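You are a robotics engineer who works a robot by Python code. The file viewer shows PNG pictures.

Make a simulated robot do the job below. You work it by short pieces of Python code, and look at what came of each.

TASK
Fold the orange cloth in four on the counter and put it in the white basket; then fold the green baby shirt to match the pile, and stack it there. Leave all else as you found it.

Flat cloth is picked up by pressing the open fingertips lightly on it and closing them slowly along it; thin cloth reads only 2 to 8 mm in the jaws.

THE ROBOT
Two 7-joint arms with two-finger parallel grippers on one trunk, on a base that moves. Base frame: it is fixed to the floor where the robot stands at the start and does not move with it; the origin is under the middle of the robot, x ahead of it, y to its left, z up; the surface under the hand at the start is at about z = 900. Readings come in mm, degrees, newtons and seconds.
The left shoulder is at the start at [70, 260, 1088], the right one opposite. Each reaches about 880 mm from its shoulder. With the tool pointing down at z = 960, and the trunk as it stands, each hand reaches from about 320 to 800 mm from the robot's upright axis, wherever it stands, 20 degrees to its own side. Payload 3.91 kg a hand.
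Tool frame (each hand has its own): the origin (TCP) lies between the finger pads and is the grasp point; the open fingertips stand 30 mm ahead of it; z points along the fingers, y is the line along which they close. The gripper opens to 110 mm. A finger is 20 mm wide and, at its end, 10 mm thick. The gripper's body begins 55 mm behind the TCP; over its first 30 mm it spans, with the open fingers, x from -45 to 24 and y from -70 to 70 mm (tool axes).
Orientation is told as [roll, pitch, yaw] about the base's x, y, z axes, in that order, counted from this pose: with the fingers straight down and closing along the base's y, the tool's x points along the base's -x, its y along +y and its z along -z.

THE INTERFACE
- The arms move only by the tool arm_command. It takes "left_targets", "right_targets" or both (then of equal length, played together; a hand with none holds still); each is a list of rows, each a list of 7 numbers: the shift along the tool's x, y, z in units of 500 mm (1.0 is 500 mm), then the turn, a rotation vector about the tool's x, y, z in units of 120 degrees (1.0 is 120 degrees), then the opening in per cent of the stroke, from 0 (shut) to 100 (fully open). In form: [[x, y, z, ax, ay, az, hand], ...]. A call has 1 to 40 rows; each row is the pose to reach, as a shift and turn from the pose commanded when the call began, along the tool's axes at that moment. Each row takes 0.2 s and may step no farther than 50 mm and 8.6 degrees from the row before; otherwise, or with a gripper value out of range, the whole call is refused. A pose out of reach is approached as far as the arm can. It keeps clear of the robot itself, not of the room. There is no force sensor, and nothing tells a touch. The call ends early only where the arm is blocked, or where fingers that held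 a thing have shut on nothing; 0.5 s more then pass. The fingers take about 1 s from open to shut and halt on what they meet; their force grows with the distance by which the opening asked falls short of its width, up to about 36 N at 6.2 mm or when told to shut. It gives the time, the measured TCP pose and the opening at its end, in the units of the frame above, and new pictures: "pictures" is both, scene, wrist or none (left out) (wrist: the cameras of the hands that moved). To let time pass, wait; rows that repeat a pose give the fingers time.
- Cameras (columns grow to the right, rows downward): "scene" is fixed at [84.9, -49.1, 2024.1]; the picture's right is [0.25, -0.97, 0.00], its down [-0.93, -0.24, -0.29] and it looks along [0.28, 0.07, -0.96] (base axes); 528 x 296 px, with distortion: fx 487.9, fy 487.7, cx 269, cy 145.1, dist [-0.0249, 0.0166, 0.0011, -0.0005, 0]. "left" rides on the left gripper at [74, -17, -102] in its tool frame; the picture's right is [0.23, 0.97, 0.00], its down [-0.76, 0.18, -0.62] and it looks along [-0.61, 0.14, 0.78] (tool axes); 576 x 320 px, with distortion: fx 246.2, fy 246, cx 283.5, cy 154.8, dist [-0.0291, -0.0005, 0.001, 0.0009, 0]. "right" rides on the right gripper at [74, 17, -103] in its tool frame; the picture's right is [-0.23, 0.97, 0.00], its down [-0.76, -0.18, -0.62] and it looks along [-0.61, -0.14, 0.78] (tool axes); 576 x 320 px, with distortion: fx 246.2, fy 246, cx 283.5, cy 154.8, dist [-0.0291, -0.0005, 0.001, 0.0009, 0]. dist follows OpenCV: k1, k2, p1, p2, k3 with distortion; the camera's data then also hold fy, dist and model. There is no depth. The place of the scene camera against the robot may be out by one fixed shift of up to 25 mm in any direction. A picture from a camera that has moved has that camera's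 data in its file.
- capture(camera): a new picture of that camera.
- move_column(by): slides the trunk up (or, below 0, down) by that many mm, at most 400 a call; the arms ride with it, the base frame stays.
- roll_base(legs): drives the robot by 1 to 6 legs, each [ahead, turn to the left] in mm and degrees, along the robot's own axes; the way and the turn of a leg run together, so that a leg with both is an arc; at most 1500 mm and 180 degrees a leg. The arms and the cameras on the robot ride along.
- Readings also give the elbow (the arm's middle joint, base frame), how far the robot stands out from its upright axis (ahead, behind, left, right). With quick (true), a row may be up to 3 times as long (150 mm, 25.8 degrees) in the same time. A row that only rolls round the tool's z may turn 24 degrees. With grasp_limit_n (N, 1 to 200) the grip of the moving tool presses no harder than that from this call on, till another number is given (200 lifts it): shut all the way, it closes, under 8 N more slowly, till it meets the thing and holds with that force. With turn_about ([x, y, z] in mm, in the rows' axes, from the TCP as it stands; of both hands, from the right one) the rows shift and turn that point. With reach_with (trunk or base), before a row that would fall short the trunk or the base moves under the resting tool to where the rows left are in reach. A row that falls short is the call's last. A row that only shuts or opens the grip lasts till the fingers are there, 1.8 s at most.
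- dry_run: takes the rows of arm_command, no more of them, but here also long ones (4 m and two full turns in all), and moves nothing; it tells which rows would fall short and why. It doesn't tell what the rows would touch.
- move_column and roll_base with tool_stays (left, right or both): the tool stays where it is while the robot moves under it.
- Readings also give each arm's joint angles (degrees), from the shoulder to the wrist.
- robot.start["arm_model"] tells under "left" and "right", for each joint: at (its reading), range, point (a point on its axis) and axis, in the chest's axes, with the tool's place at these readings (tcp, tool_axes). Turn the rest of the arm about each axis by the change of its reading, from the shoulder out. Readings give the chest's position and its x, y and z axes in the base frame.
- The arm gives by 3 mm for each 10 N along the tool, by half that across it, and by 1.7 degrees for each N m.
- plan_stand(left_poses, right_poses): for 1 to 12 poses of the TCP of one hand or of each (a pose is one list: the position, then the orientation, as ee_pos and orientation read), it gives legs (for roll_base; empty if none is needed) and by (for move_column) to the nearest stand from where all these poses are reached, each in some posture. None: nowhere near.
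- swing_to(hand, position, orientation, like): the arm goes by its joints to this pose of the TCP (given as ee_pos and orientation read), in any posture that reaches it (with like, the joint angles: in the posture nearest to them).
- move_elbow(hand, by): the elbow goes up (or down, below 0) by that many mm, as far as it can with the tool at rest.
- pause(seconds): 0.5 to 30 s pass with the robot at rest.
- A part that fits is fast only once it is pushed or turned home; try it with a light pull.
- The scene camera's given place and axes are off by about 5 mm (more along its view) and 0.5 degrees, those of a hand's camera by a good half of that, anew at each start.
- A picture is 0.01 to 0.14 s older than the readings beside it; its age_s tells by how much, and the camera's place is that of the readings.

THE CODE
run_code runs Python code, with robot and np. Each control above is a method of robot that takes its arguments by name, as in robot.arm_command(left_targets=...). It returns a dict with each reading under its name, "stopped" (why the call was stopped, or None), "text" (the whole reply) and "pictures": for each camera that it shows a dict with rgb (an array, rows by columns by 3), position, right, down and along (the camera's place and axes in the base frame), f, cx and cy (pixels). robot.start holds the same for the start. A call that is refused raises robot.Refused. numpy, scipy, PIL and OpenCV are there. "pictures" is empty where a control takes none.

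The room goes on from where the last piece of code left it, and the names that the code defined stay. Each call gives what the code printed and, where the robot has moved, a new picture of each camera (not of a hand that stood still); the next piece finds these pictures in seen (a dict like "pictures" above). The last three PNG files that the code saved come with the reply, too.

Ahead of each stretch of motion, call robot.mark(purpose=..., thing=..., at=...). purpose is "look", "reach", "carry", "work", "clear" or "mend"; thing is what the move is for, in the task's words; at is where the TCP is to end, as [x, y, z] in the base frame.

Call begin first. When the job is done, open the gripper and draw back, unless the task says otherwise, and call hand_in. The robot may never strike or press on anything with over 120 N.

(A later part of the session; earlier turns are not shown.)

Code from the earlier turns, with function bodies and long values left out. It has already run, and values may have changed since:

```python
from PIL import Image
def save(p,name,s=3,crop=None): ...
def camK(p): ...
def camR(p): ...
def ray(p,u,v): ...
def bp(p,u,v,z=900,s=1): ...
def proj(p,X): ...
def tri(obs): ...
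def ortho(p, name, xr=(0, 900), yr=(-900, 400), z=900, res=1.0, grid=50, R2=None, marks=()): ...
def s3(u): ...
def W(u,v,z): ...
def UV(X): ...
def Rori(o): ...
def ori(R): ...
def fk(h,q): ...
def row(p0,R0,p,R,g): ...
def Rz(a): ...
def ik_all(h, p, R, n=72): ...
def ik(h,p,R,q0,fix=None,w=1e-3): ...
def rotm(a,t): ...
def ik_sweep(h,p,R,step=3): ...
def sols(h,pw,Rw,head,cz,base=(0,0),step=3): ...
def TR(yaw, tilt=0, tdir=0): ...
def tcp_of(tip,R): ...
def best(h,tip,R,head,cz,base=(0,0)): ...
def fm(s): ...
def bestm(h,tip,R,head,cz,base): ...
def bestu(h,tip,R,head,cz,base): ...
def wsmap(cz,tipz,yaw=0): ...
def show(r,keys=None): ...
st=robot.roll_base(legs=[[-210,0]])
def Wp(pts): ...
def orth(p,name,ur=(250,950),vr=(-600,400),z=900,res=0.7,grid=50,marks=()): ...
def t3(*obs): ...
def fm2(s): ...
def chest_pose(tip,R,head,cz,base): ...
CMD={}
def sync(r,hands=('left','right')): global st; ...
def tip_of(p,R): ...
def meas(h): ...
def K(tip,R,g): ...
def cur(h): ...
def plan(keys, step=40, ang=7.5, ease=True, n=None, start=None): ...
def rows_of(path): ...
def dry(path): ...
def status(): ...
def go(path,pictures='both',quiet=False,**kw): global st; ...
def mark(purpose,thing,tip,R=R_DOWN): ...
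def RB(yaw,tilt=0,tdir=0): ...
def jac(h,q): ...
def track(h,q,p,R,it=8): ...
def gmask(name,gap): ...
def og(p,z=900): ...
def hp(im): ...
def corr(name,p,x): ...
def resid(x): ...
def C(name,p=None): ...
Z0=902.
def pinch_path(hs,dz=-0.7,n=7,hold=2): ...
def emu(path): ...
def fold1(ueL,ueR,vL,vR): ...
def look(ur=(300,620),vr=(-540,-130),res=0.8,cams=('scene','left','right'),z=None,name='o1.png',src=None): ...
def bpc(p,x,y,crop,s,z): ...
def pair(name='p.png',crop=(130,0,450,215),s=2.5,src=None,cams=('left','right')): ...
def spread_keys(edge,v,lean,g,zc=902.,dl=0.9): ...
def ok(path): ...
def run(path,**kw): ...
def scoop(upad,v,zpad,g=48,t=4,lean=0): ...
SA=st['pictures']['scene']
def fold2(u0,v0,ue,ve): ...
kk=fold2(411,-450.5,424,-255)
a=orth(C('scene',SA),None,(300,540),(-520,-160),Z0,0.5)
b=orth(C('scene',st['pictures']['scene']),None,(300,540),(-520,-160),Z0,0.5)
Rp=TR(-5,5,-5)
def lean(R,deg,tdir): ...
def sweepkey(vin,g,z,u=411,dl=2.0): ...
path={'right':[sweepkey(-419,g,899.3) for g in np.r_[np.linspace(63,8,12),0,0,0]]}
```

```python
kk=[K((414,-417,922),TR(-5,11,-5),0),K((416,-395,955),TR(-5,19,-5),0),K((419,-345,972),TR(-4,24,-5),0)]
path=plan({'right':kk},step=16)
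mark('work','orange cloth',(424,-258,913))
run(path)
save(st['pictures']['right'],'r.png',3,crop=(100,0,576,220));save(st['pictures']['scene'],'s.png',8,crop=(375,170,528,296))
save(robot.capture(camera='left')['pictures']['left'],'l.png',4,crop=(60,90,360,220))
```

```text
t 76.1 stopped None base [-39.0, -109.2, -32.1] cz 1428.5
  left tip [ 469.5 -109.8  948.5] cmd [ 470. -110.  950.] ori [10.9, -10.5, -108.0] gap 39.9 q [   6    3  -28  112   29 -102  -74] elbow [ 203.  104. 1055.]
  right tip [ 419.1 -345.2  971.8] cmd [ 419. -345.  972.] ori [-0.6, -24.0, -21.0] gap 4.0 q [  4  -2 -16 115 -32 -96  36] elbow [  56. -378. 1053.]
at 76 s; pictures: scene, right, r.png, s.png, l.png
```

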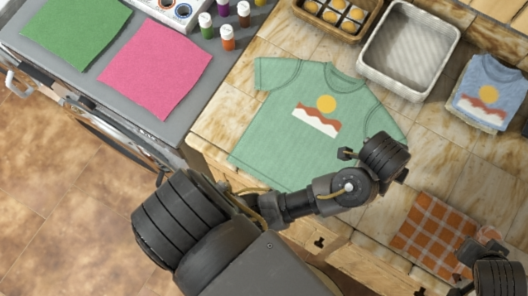

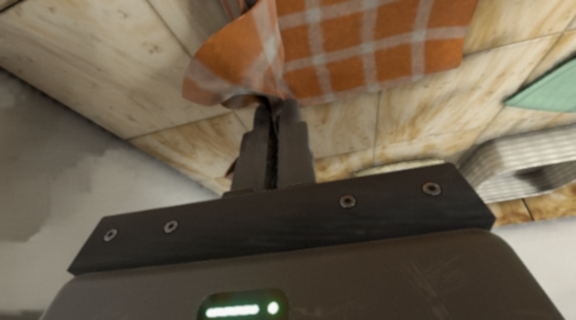

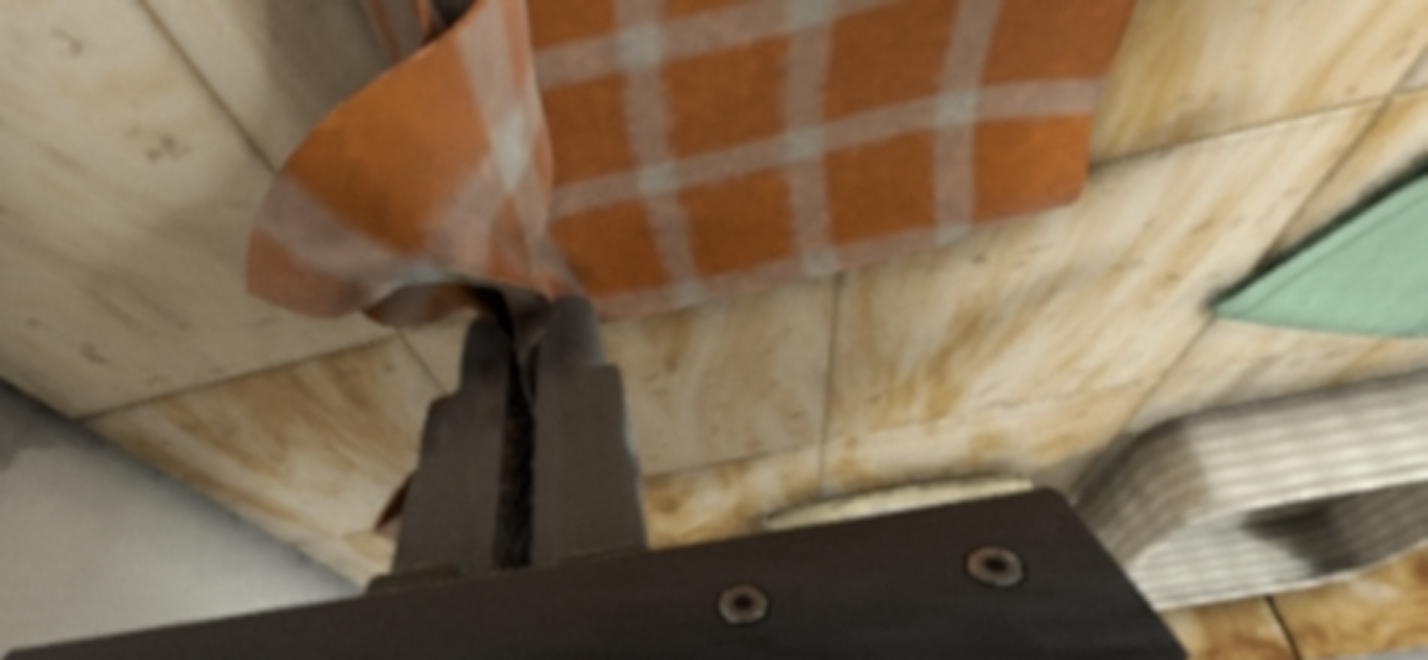

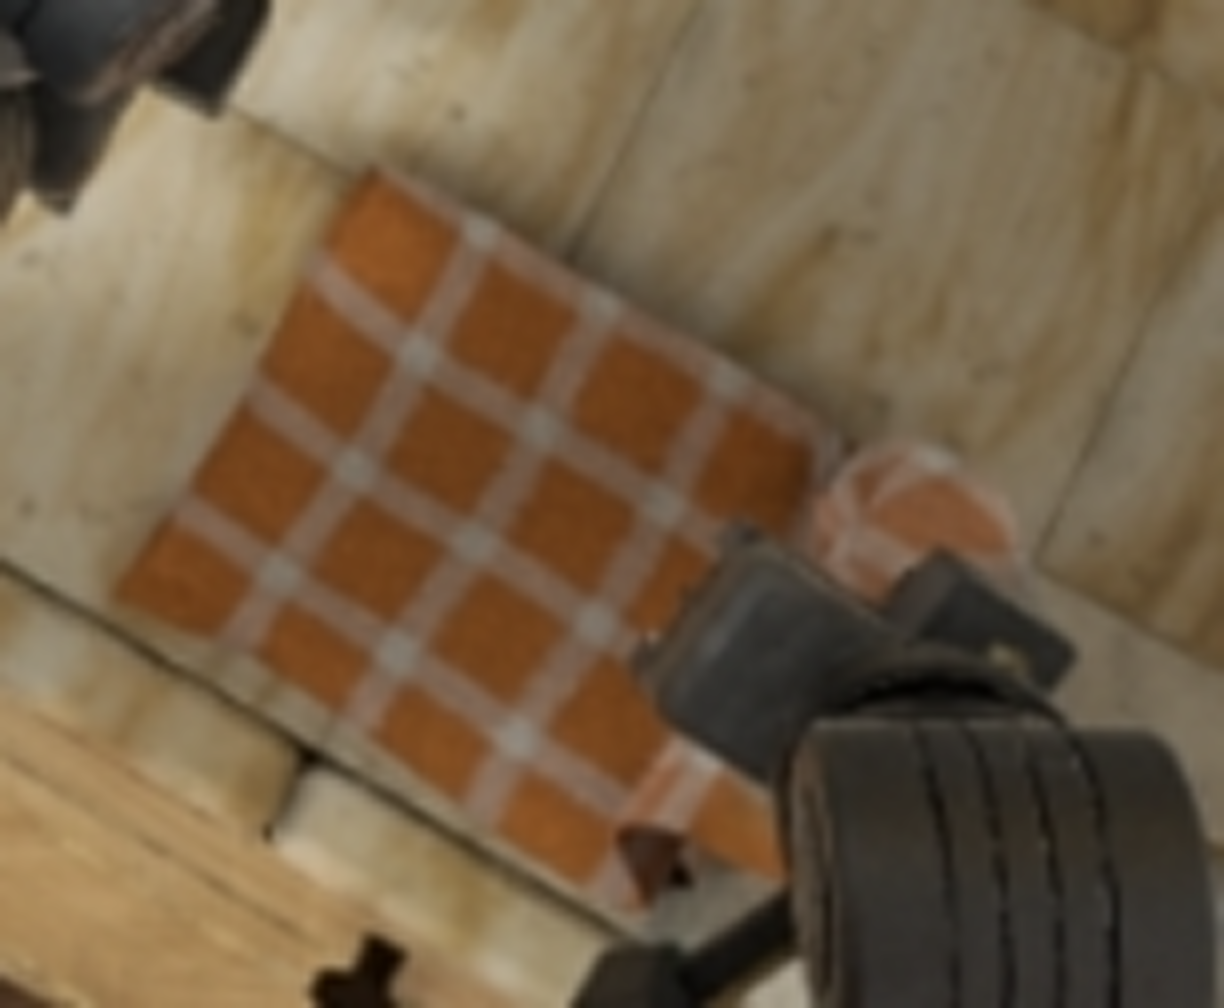

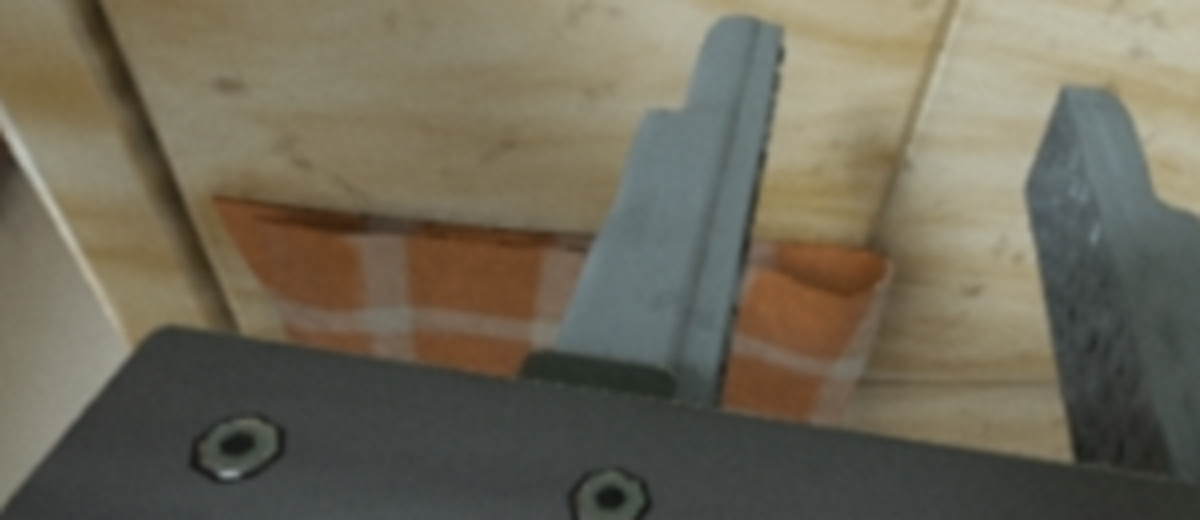

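```python
kk=[K((421,-295,955),TR(-4,20,-12),0),K((422,-268,930),TR(-4,14,-15),0),K((422,-259,913),TR(-4,9,-15),0)]
kl=[K((470,-95,952),TR(-90,15,-45),36),K((468,-75,955),TR(-90,15,-45),36),K((466,-65,957),TR(-90,15,-45),36)]
path=plan({'right':kk,'left':kl},step=16)
run(path)
save(st['pictures']['right'],'r.png',3,crop=(100,0,576,220));save(st['pictures']['scene'],'s.png',8,crop=(355,160,508,296))
save(st['pictures']['left'],'l.png',4,crop=(60,90,360,220))
```

```text
t 78.5 stopped None base [-39.0, -109.2, -32.1] cz 1428.5
  left tip [465.5 -65.5 955. ] cmd [466. -65. 957.] ori [10.9, -10.5, -108.0] gap 39.9 q [   3    4  -22  117   29 -104  -80] elbow [ 185.  121. 1052.]
  right tip [ 422.2 -259.2  912.5] cmd [ 422. -259.  913.] ori [-1.9, -8.8, -20.7] gap 4.0 q [  11   -7  -27   95  -30 -101   46] elbow [ 111. -352. 1067.]
at 78 s; pictures: scene, right, left, r.png, s.png, l.png
```

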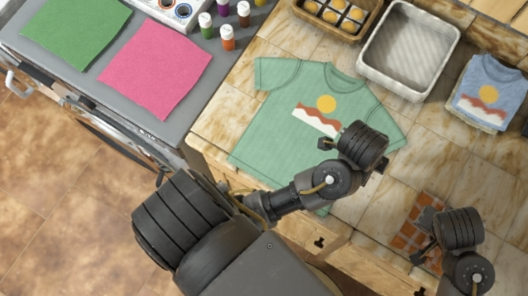

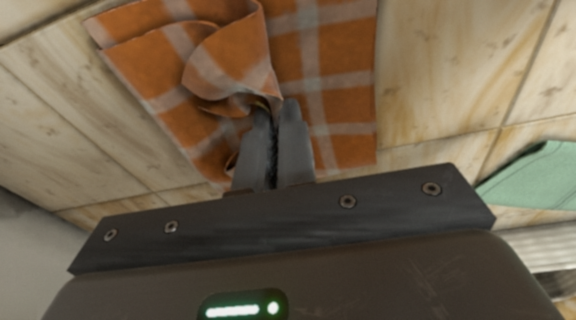

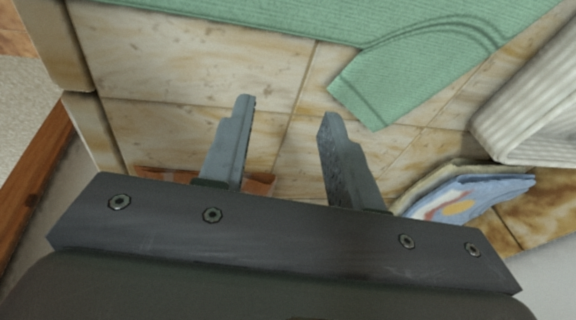

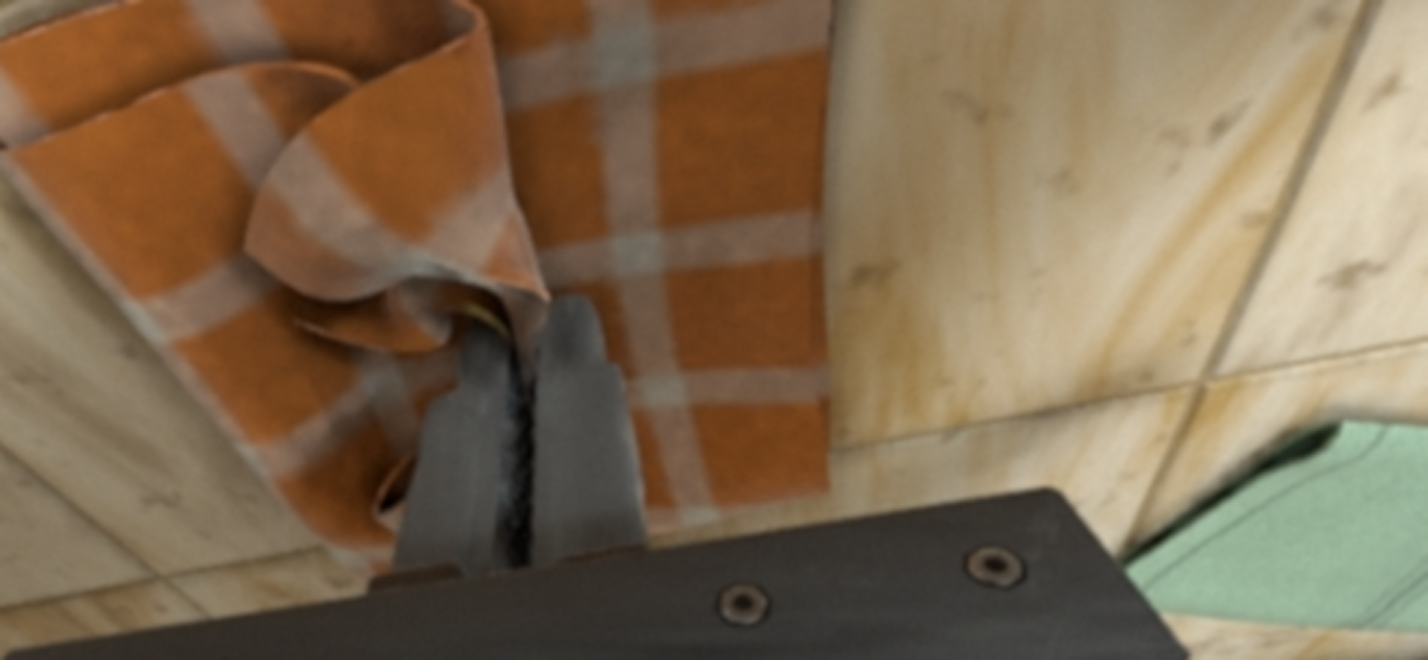

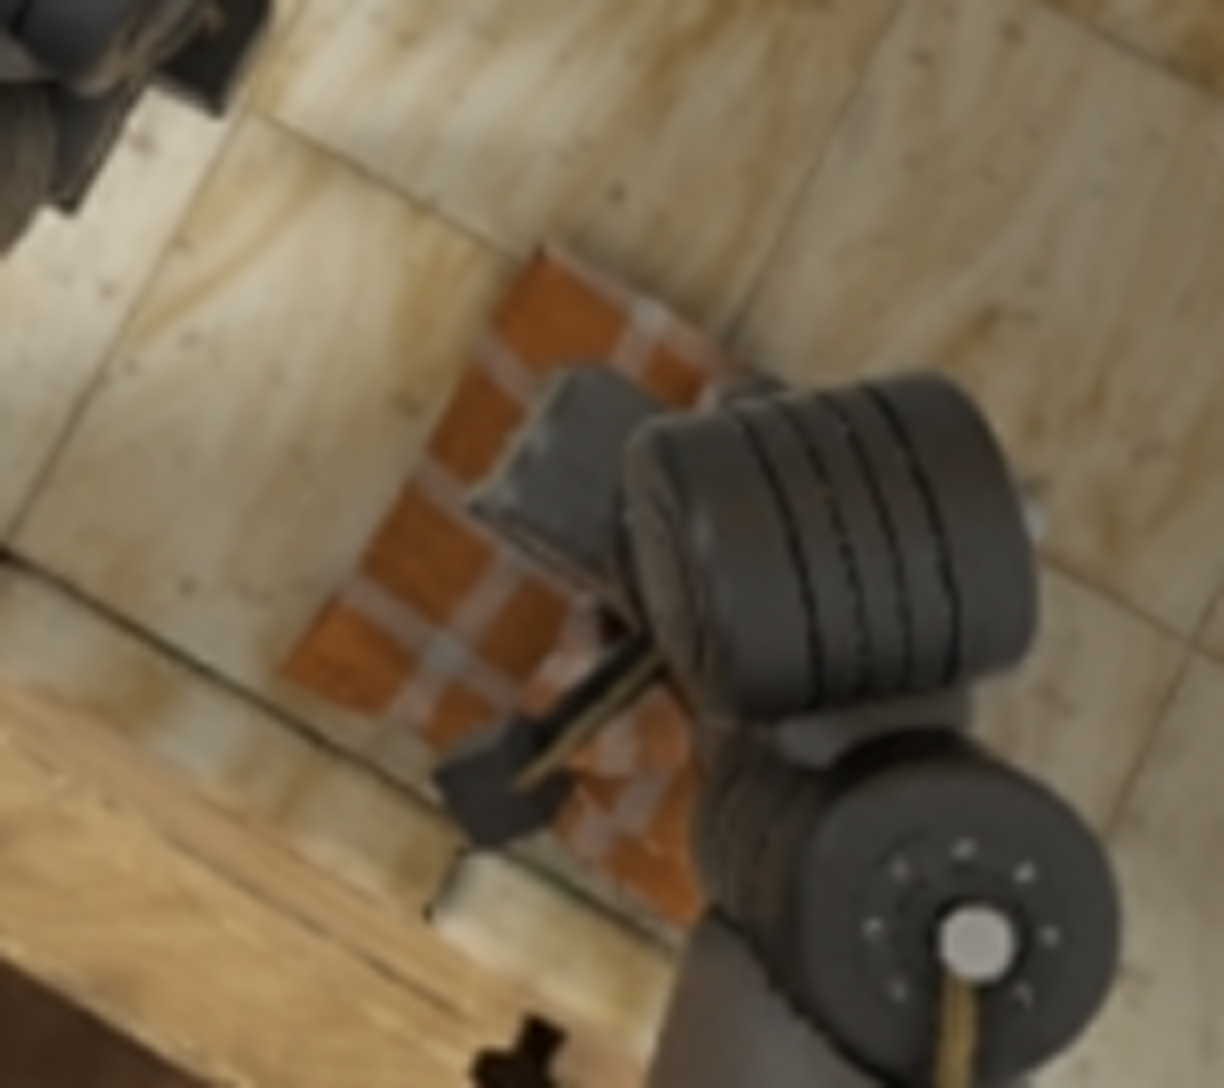

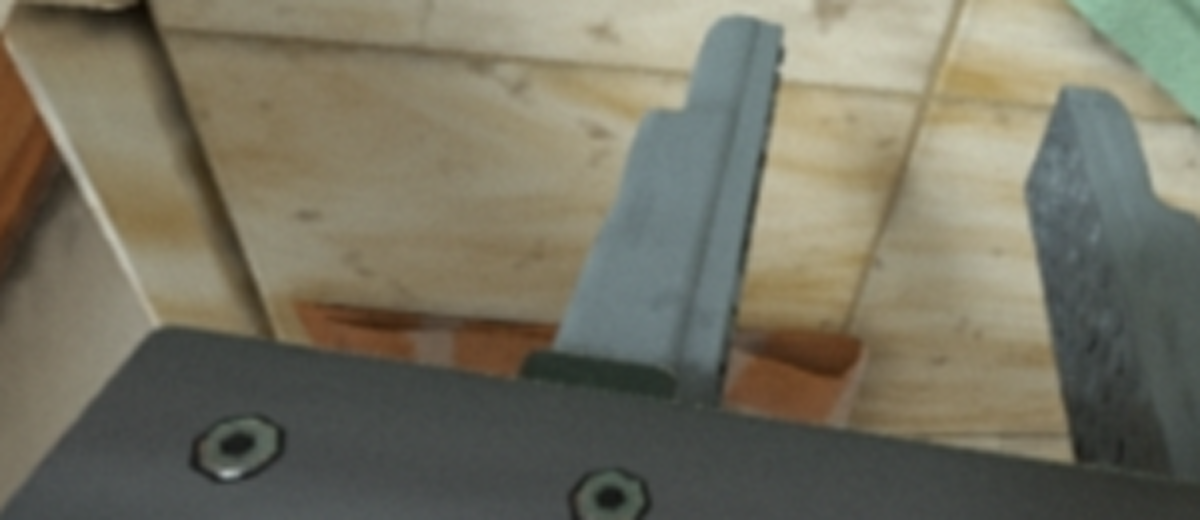

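```python
def sw(vpad,zpad,g,ln,u=422,tilt=7,yaw=-4):
    R=lean(TR(yaw,tilt,yaw),ln,90+yaw)
    return K((u,vpad+g/2,zpad+g/2*np.sin(np.radians(ln))),R,g/1.1)
kk=[sw(-261,908,16,2),sw(-261,907.5,44,4),sw(-240,908,50,5),sw(-220,909,50,6)]
path=plan({'right':kk},step=[5,5,8,8],ease=False);emu(path)
mark('clear','orange cloth',(422,-195,912))
run(path)
save(st['pictures']['right'],'r.png',3,crop=(50,0,526,220));save(st['pictures']['scene'],'s.png',8,crop=(355,160,508,296))
```

```text
right elbow v min -341.0 z min 1068.0 wrist v min -258.0 u,z max 395.0 1129.0 err 0.0 margin 10.0 q end [ 10. -13. -26.  91. -29. -98.  45.]
DRY: right hand would fall short: row 8, 9, 10 (row 8: the arm would meet the robot's body; short by 6.0 mm and 0.0 degrees; another posture of the arm reaches the last pose; with reach_with the robot looks for a place from which the rows are in reach)
Traceback (most recent call last):
  File "code53", line 8, in <module>
    run(path)
    ~~~^^^^^^
  File "code37", line 7, in run
    if not ok(path): raise RuntimeError('dry run failed')
                     ^^^^^^^^^^^^^^^^^^^^^^^^^^^^^^^^^^^^
RuntimeError: dry run failed
at 78 s; pictures: scene
```

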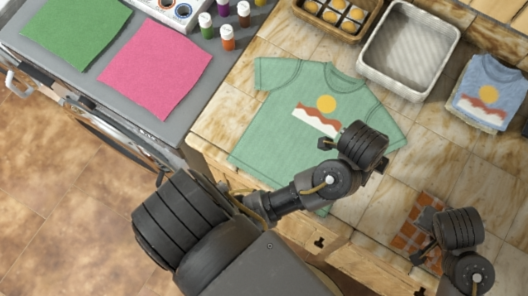

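```python
for ln in (10,14,18):
    kk=[sw(-261,908,16,2),sw(-261,908,44,ln*.5),sw(-240,908.5,46,ln*.8),sw(-220,909,46,ln),sw(-200,909,46,ln*1.2)]
    path=plan({'right':kk},step=[5,5,8,8,8],ease=False);print(ln);emu(path);dry(path)
```

```text
10
right elbow v min -341.0 z min 1068.0 wrist v min -259.0 u,z max 395.0 1128.0 err 0.0 margin 6.0 q end [  7. -17. -21.  91. -29. -96.  40.]
dry 13 rows: right hand would fall short: row 7, 8, 9, 10, 11, 12, 13 (row 7: the arm would meet the robot's body; short by 7.0 mm and 1.0 degrees; another posture of the arm reaches the last pose; with reach_with the robot looks for a place from which the rows are in reach)
14
right elbow v min -341.0 z min 1068.0 wrist v min -263.0 u,z max 395.0 1127.0 err 0.0 margin 3.0 q end [  5. -20. -13.  93. -30. -95.  34.]
dry 13 rows: right hand would fall short: row 6, 7, 8, 9, 10, 11, 12, 13 (row 6: the arm would meet the robot's body; short by 6.0 mm and 1.0 degrees; another posture of the arm reaches the last pose; with reach_with the robot looks for a place from which the rows are in reach)
18
right elbow v min -341.0 z min 1068.0 wrist v min -271.0 u,z max 395.0 1127.0 err 16.5 margin 0.0 q end [  3. -23.  -6.  93. -30. -94.  27.]
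dry 13 rows: right hand would fall short: row 6, 7, 8, 9, 10, 11, 12, 13 (row 6: the arm would meet the robot's body; short by 6.0 mm and 2.0 degrees; another posture of the arm reaches the last pose; with reach_with the robot looks for a place from which the rows are in reach)
at 79 s; pictures: scene
```

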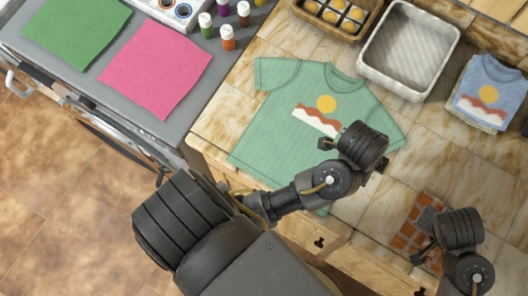

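```python
mark('work','orange cloth',(422,-259,913),CMD['right'][1])
r=robot.roll_base(legs=[[0,12]],tool_stays='right');sync(r);status()
for ln,tl in ((3,8),(5,8),(5,10)):
    kk=[sw(-261,908,16,1,tilt=tl),sw(-261,907.5,44,ln*.7,tilt=tl),sw(-240,908,48,ln,tilt=tl),sw(-220,909,48,ln,tilt=tl),sw(-200,909,48,ln,tilt=tl)]
    path=plan({'right':kk},step=[5,5,8,8,8],ease=False);print(ln,tl);emu(path);dry(path)
```

```text
t 81.2 stopped None base [-34.8, -110.0, -19.7] cz 1428.5
  left tip [444.4  32.9 955.9] cmd [444.4  32.9 955.9] ori [10.9, -10.5, -95.8] gap 39.9 q [   3    4  -22  117   29 -105  -80] elbow [ 130.  155. 1052.]
  right tip [ 423.7 -257.2  912.7] cmd [ 423.7 -257.2  912.7] ori [-1.6, -8.7, -20.5] gap 4.0 q [   4   -3  -17  105  -26 -104   43] elbow [ 114. -352. 1054.]
3 8
right elbow v min -344.0 z min 1054.0 wrist v min -254.0 u,z max 391.0 1128.0 err 0.0 margin 13.0 q end [   6.   -7.  -25.  100.  -25. -101.   50.]
dry 12 rows: every row is in reach
5 8
right elbow v min -344.0 z min 1054.0 wrist v min -254.0 u,z max 391.0 1128.0 err 0.0 margin 13.0 q end [   5.   -8.  -22.  101.  -25. -100.   48.]
dry 12 rows: every row is in reach
5 10
right elbow v min -351.0 z min 1053.0 wrist v min -254.0 u,z max 385.0 1127.0 err 0.0 margin 14.0 q end [  5.  -6. -24. 102. -25. -98.  50.]
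dry 12 rows: every row is in reach
at 81 s; pictures: scene, left
```

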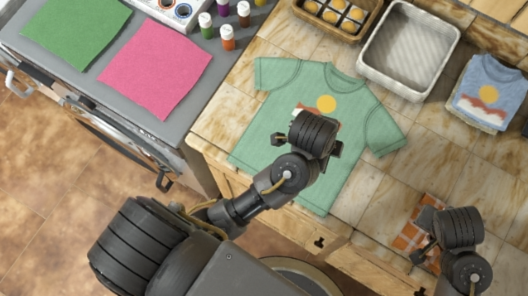

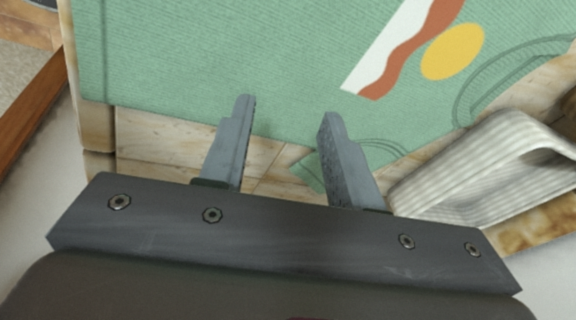

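```python
kk=[sw(-260,908,16,1,tilt=8),sw(-260,907.5,46,3,tilt=8),sw(-240,908,52,5,tilt=8),sw(-222,909,52,5,tilt=8)]
path=plan({'right':kk},step=[5,5,8,8],ease=False)
mark('clear','orange cloth',(422,-196,912))
run(path)
save(st['pictures']['right'],'r.png',3,crop=(50,0,526,220));save(st['pictures']['scene'],'s.png',8,crop=(355,160,508,296))
```

```text
t 83.7 stopped None base [-34.8, -110.0, -19.7] cz 1428.5
  left tip [444.5  33.1 955.8] cmd [444.4  32.9 955.9] ori [10.9, -10.5, -95.9] gap 39.9 q [   3    4  -22  117   29 -105  -80] elbow [ 130.  155. 1052.]
  right tip [ 422.3 -195.9  911.6] cmd [ 422.  -196.   911.3] ori [4.8, -8.0, -21.8] gap 50.8 q [   4   -8  -19  102  -24 -100   45] elbow [ 114. -322. 1058.]
at 84 s; pictures: scene, right, r.png, s.png
```

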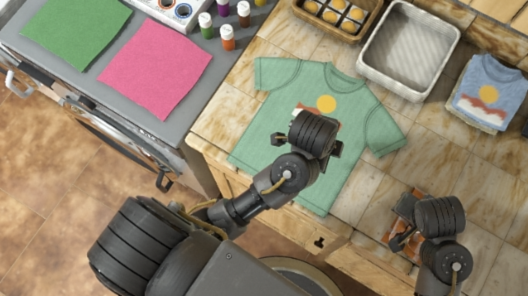

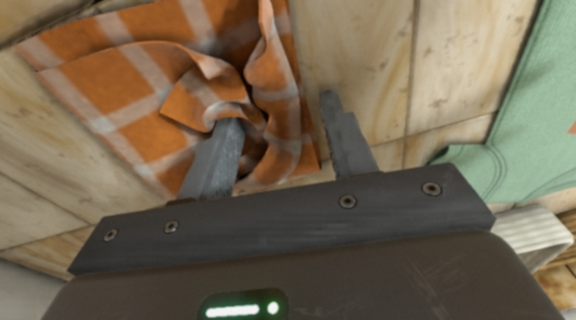

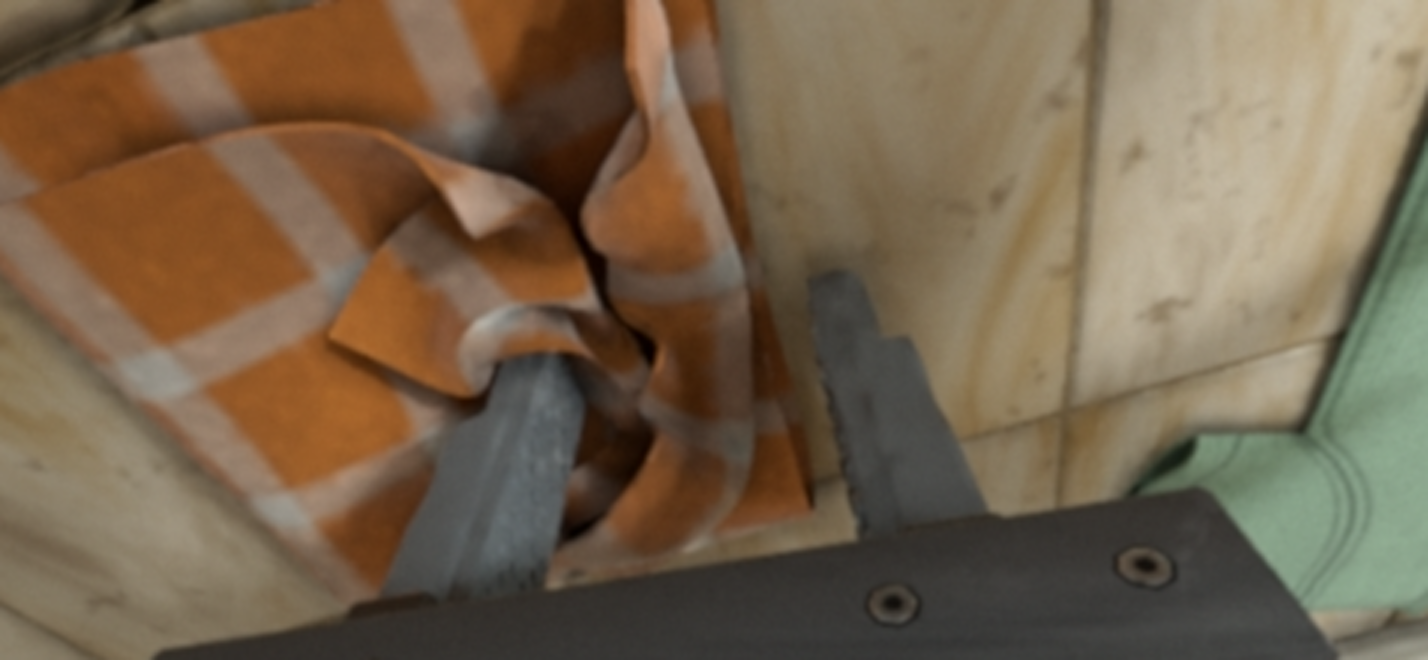

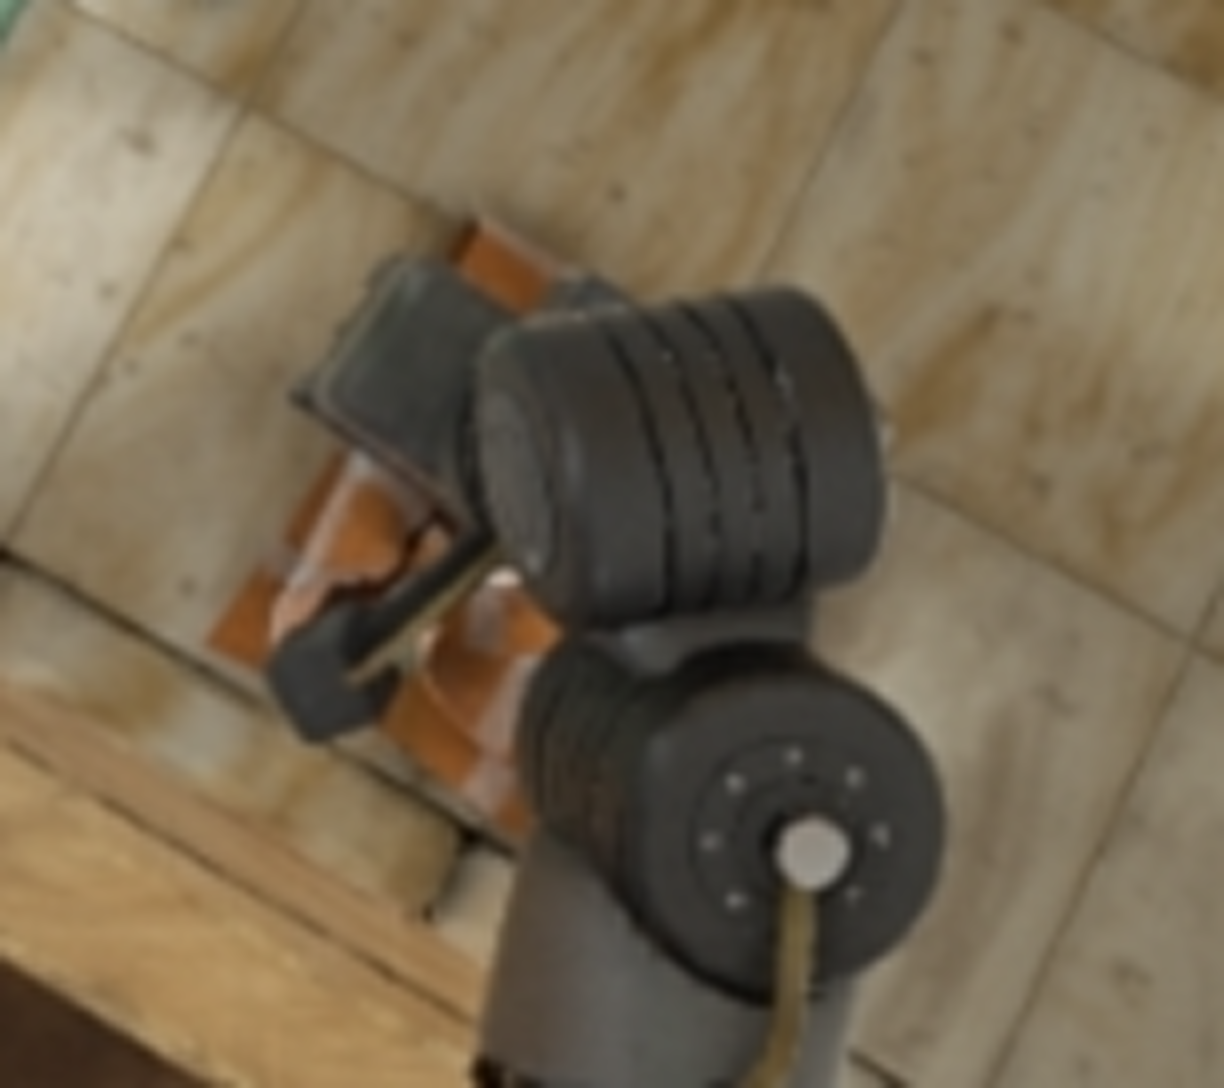

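```python
kk=[sw(-212,922,52,5,tilt=11),K((440,-175,955),TR(-25,18,0),45),K((450,-170,985),TR(-60,24,-5),45)]
path=plan({'right':kk,'left':[K((445,45,958),CMD['left'][1],36),K((447,70,960),CMD['left'][1],36),K((450,95,962),CMD['left'][1],36)]},step=[10,20,25]);emu(path)
mark('clear','orange cloth',(450,-170,985))
run(path)
save(st['pictures']['right'],'r.png',3,crop=(0,0,476,220));save(st['pictures']['scene'],'s.png',8,crop=(355,160,508,296))
```

```text
right elbow v min -396.0 z min 1056.0 wrist v min -210.0 u,z max 388.0 1186.0 err 0.0 margin 11.0 q end [  18.    5.  -50.  111.   -8. -104.  115.]
left elbow v min 155.0 z min 1052.0 wrist v min 66.0 u,z max 402.0 1174.0 err 0.0 margin 8.0 q end [   2.    4.  -11.  118.   31. -107.  -93.]
t 86.2 stopped None base [-34.8, -110.0, -19.7] cz 1428.5
  left tip [450.3  95.  961.6] cmd [450.  95. 962.] ori [10.9, -10.5, -95.9] gap 39.9 q [   2    4  -10  118   31 -107  -93] elbow [ 126.  156. 1052.]
  right tip [ 450.5 -170.4  984.8] cmd [ 450. -170.  985.] ori [19.9, -13.5, -79.3] gap 50.8 q [  18    5  -50  110   -7 -104  114] elbow [ 192. -397. 1074.]
at 86 s; pictures: scene, right, left, r.png, s.png
```

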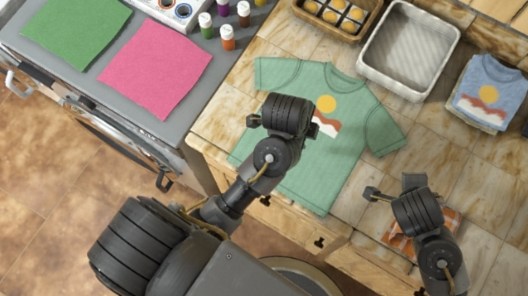

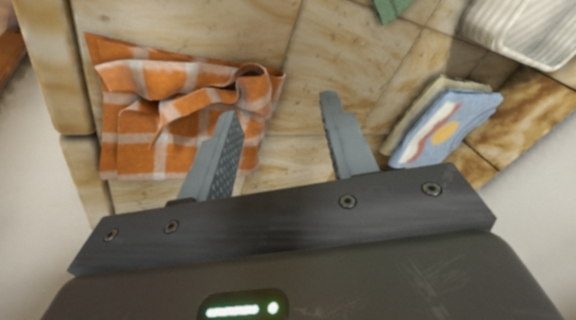

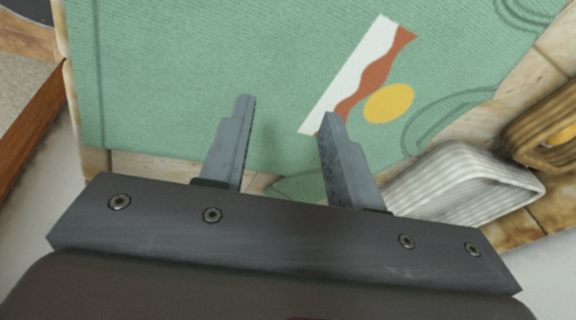

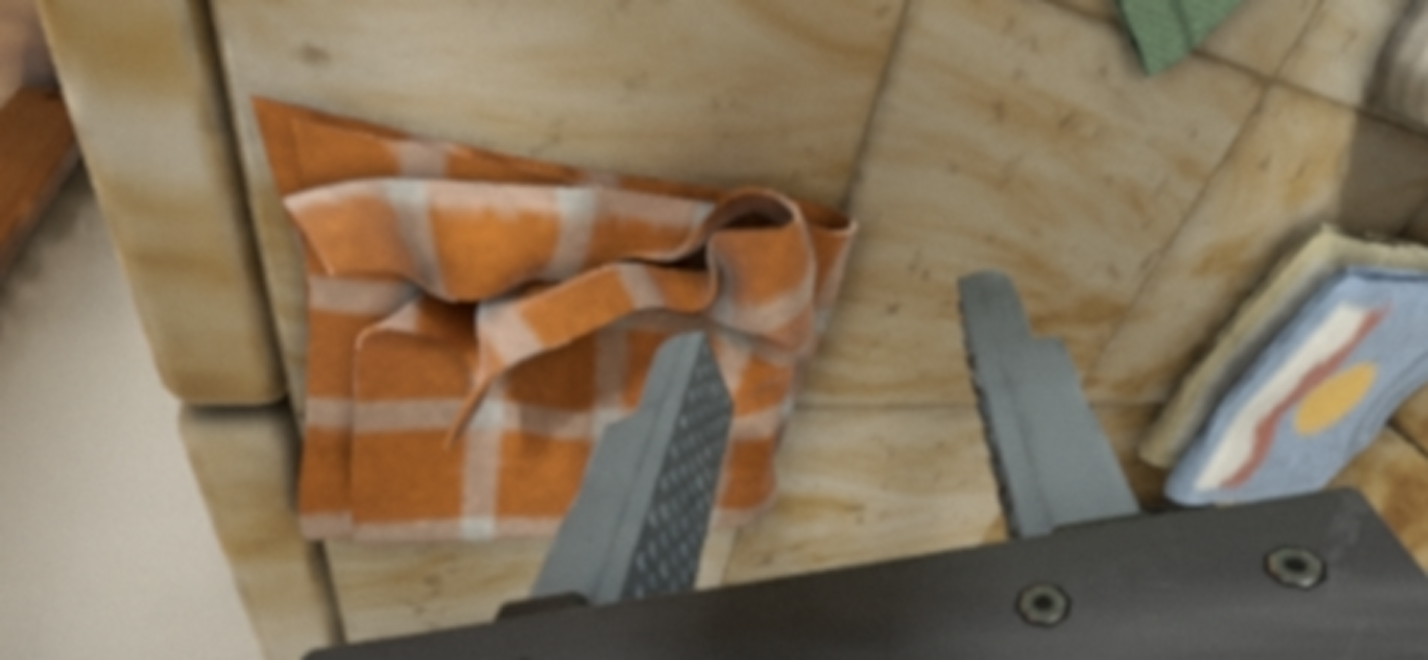

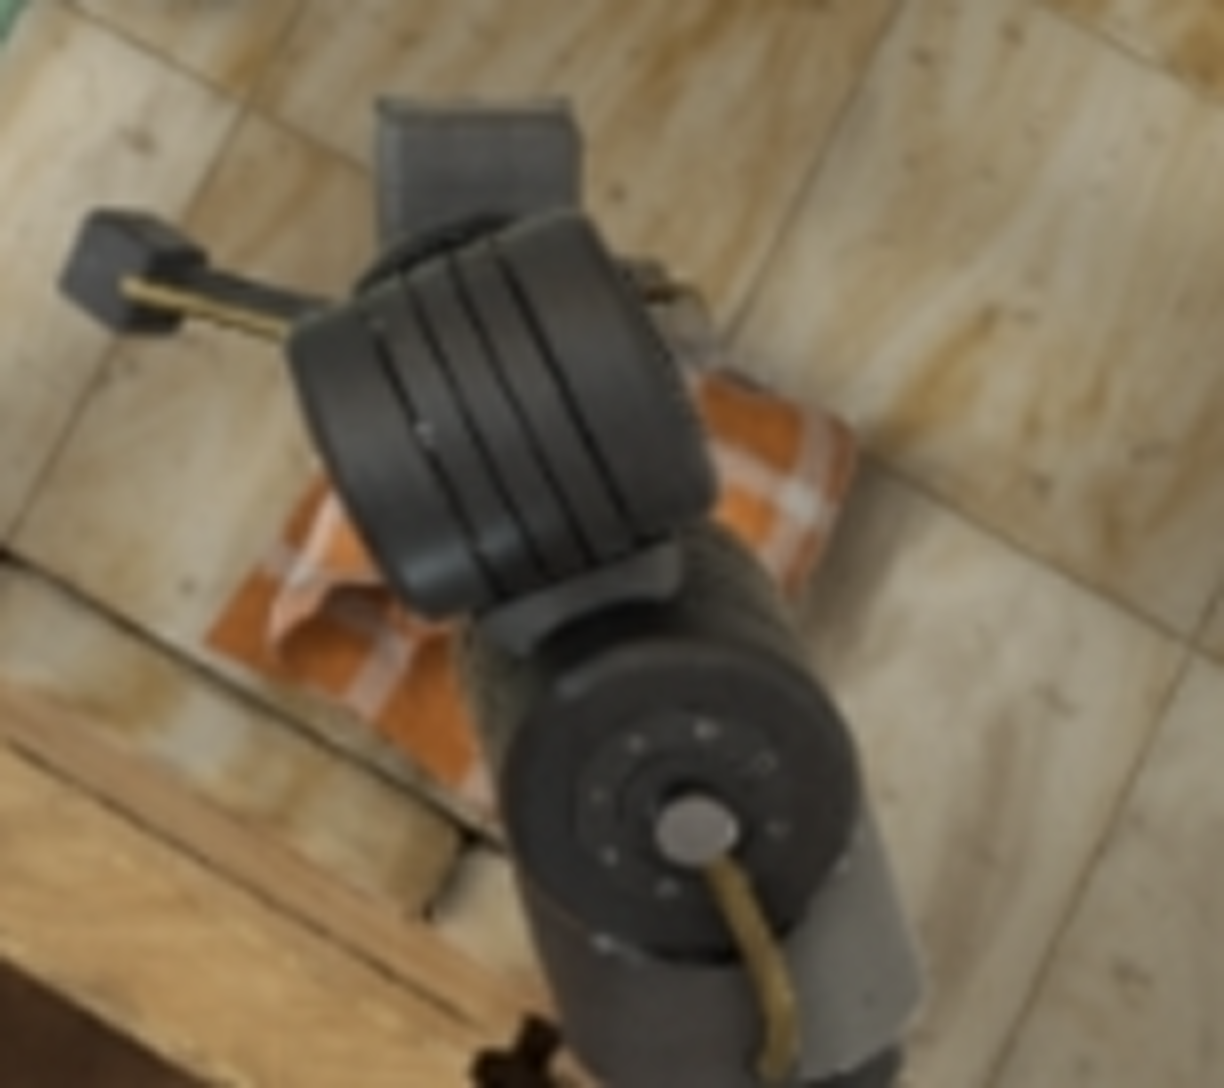

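```python
RB1=st['pictures']['right']
a=orth(C('right',RB1),None,(290,530),(-380,-130),903,0.33,grid=25);b=orth(C('scene',st['pictures']['scene']),None,(290,530),(-380,-130),910,0.33,grid=25)
Image.fromarray(np.hstack([a,b])).save('o1.png')
print(UV(RB1['position']))
cr=C('right',RB1);cs=C('scene',st['pictures']['scene'])
for z in (903,910,918): print(z,bpc(cr,770,510,(0,0),3,z),bpc(cs,850,440,(355,160),8,z),bpc(cr,305,538,(0,0),3,z))
```

```text
[ 376.4  -94.3 1094. ]
903 [ 497.2 -316.3  903. ] [ 489.1 -303.   903. ] [ 331.2 -309.9  903. ]
910 [ 492.9 -308.1  910. ] [ 486.7 -301.3  910. ] [ 332.8 -302.   910. ]
918 [ 487.9 -298.8  918. ] [ 483.9 -299.2  918. ] [ 334.7 -293.   918. ]
at 86 s; pictures: o1.png
```

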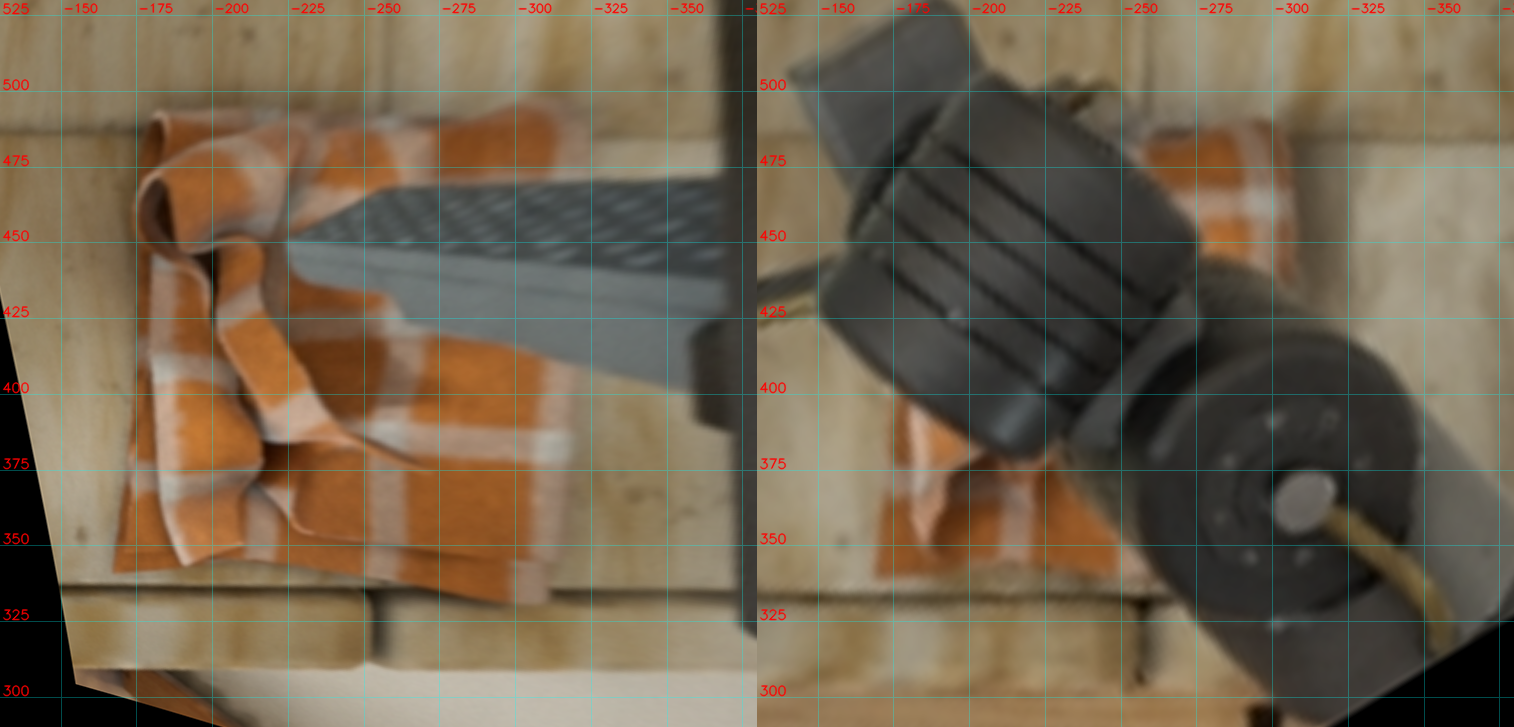

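```python
def spinekey(g,z,vc=-287,u=413,dl=3.0,tilt=7,yaw=-2):
    ang=min(4,np.degrees(dl/(g+10)))
    return K((u,vc,z),lean(TR(yaw,tilt,yaw),ang,90+yaw),g/1.1)
kk=[K((430,-255,965),TR(-20,22,0),45),K((416,-285,935),TR(-2,14,0),44),spinekey(48,918,tilt=10)]
path=plan({'right':kk},step=[30,25,12]);emu(path)
mark('reach','orange cloth',(413,-287,903))
run(path)
save(st['pictures']['right'],'r.png',3,crop=(50,0,526,220))
orth(C('right',st['pictures']['right']),'o1.png',(290,530),(-380,-130),908,0.33,grid=25);
```

```text
right elbow v min -413.0 z min 1050.0 wrist v min -297.0 u,z max 374.0 1186.0 err 0.0 margin 12.0 q end [  -1.   -4.  -10.  112.  -14. -101.   23.]
t 88.8 stopped None base [-34.8, -110.0, -19.7] cz 1428.8
  left tip [450.2  95.2 961.6] cmd [450.  95. 962.] ori [10.9, -10.5, -95.9] gap 39.9 q [   2    4  -10  118   31 -107  -93] elbow [ 126.  156. 1052.]
  right tip [ 412.4 -286.8  918.3] cmd [ 413. -287.  918.] ori [3.1, -9.8, -19.5] gap 47.9 q [  -1   -5   -9  112  -16 -101   24] elbow [  81. -346. 1052.]
at 89 s; pictures: scene, right, r.png, o1.png
```

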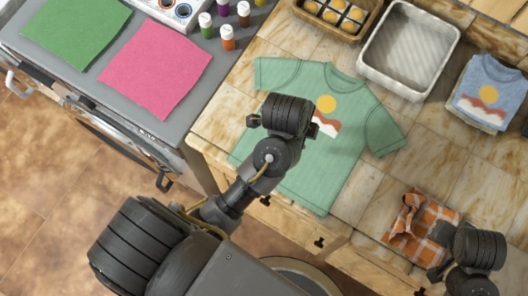

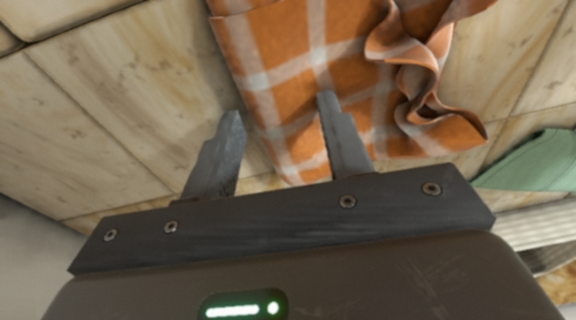

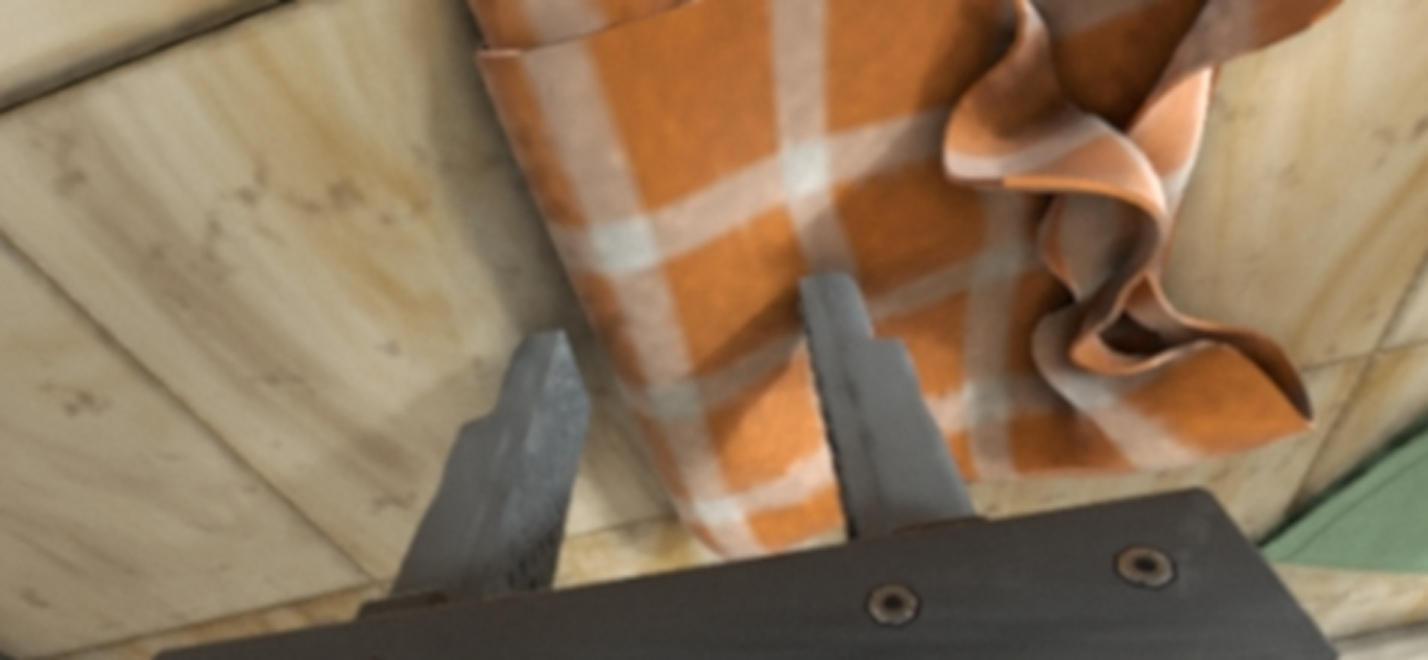

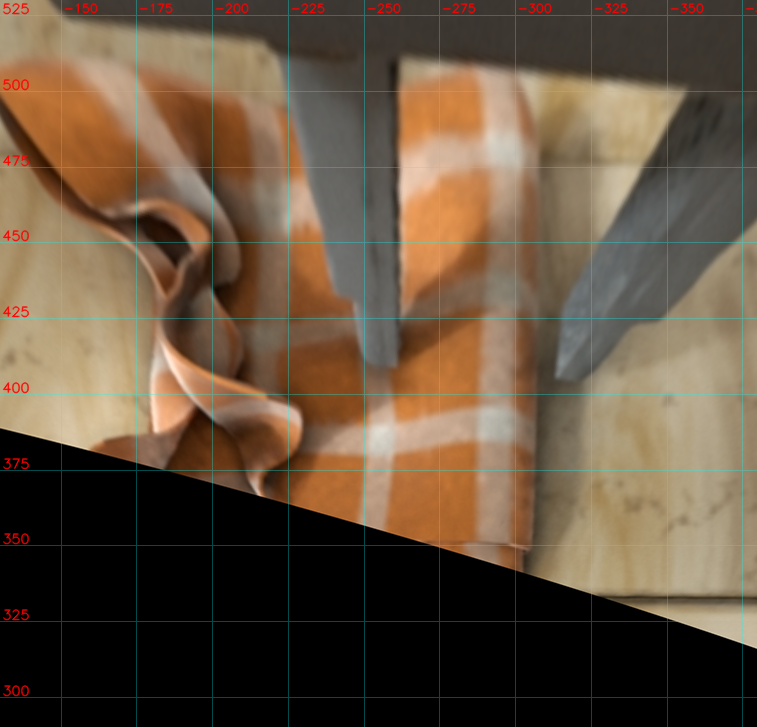

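```python
path=plan({'right':[spinekey(48,907,-286,tilt=8),spinekey(48,900.6,-286,tilt=7)]},step=[6,4],ease=False)
run(path,pictures=None)
mark('work','orange cloth',(413,-288,904))
gs=np.r_[np.linspace(43,6,8),0,0,0]
path={'right':[spinekey(g,900.6,-286-(48-g)/48*2) for g in gs]}
run(path)
save(st['pictures']['right'],'r.png',3,crop=(50,0,526,220))
```

```text
t 90.1 stopped None base [-34.8, -110.0, -19.7] cz 1428.8
  left tip [449.8  95.2 961.7] cmd [450.  95. 962.] ori [10.9, -10.5, -95.9] gap 39.9 q [   2    4  -10  118   31 -107  -93] elbow [ 126.  156. 1052.]
  right tip [ 413.3 -286.5  903.1] cmd [ 413.  -286.   900.6] ori [2.9, -7.0, -19.5] gap 47.5 q [   0   -5   -9  108  -16 -101   23] elbow [  88. -343. 1052.]
t 93.6 stopped None base [-34.8, -110.0, -19.7] cz 1428.8
  left tip [449.4  95.3 962. ] cmd [450.  95. 962.] ori [10.9, -10.5, -95.9] gap 39.9 q [   2    4  -10  118   30 -107  -93] elbow [ 126.  157. 1052.]
  right tip [ 413.2 -287.   904.6] cmd [ 413.  -288.   900.6] ori [4.2, -6.9, -19.6] gap 8.6 q [   0   -6   -6  108  -16 -102   21] elbow [  87. -334. 1053.]
at 94 s; pictures: scene, right, r.png
```

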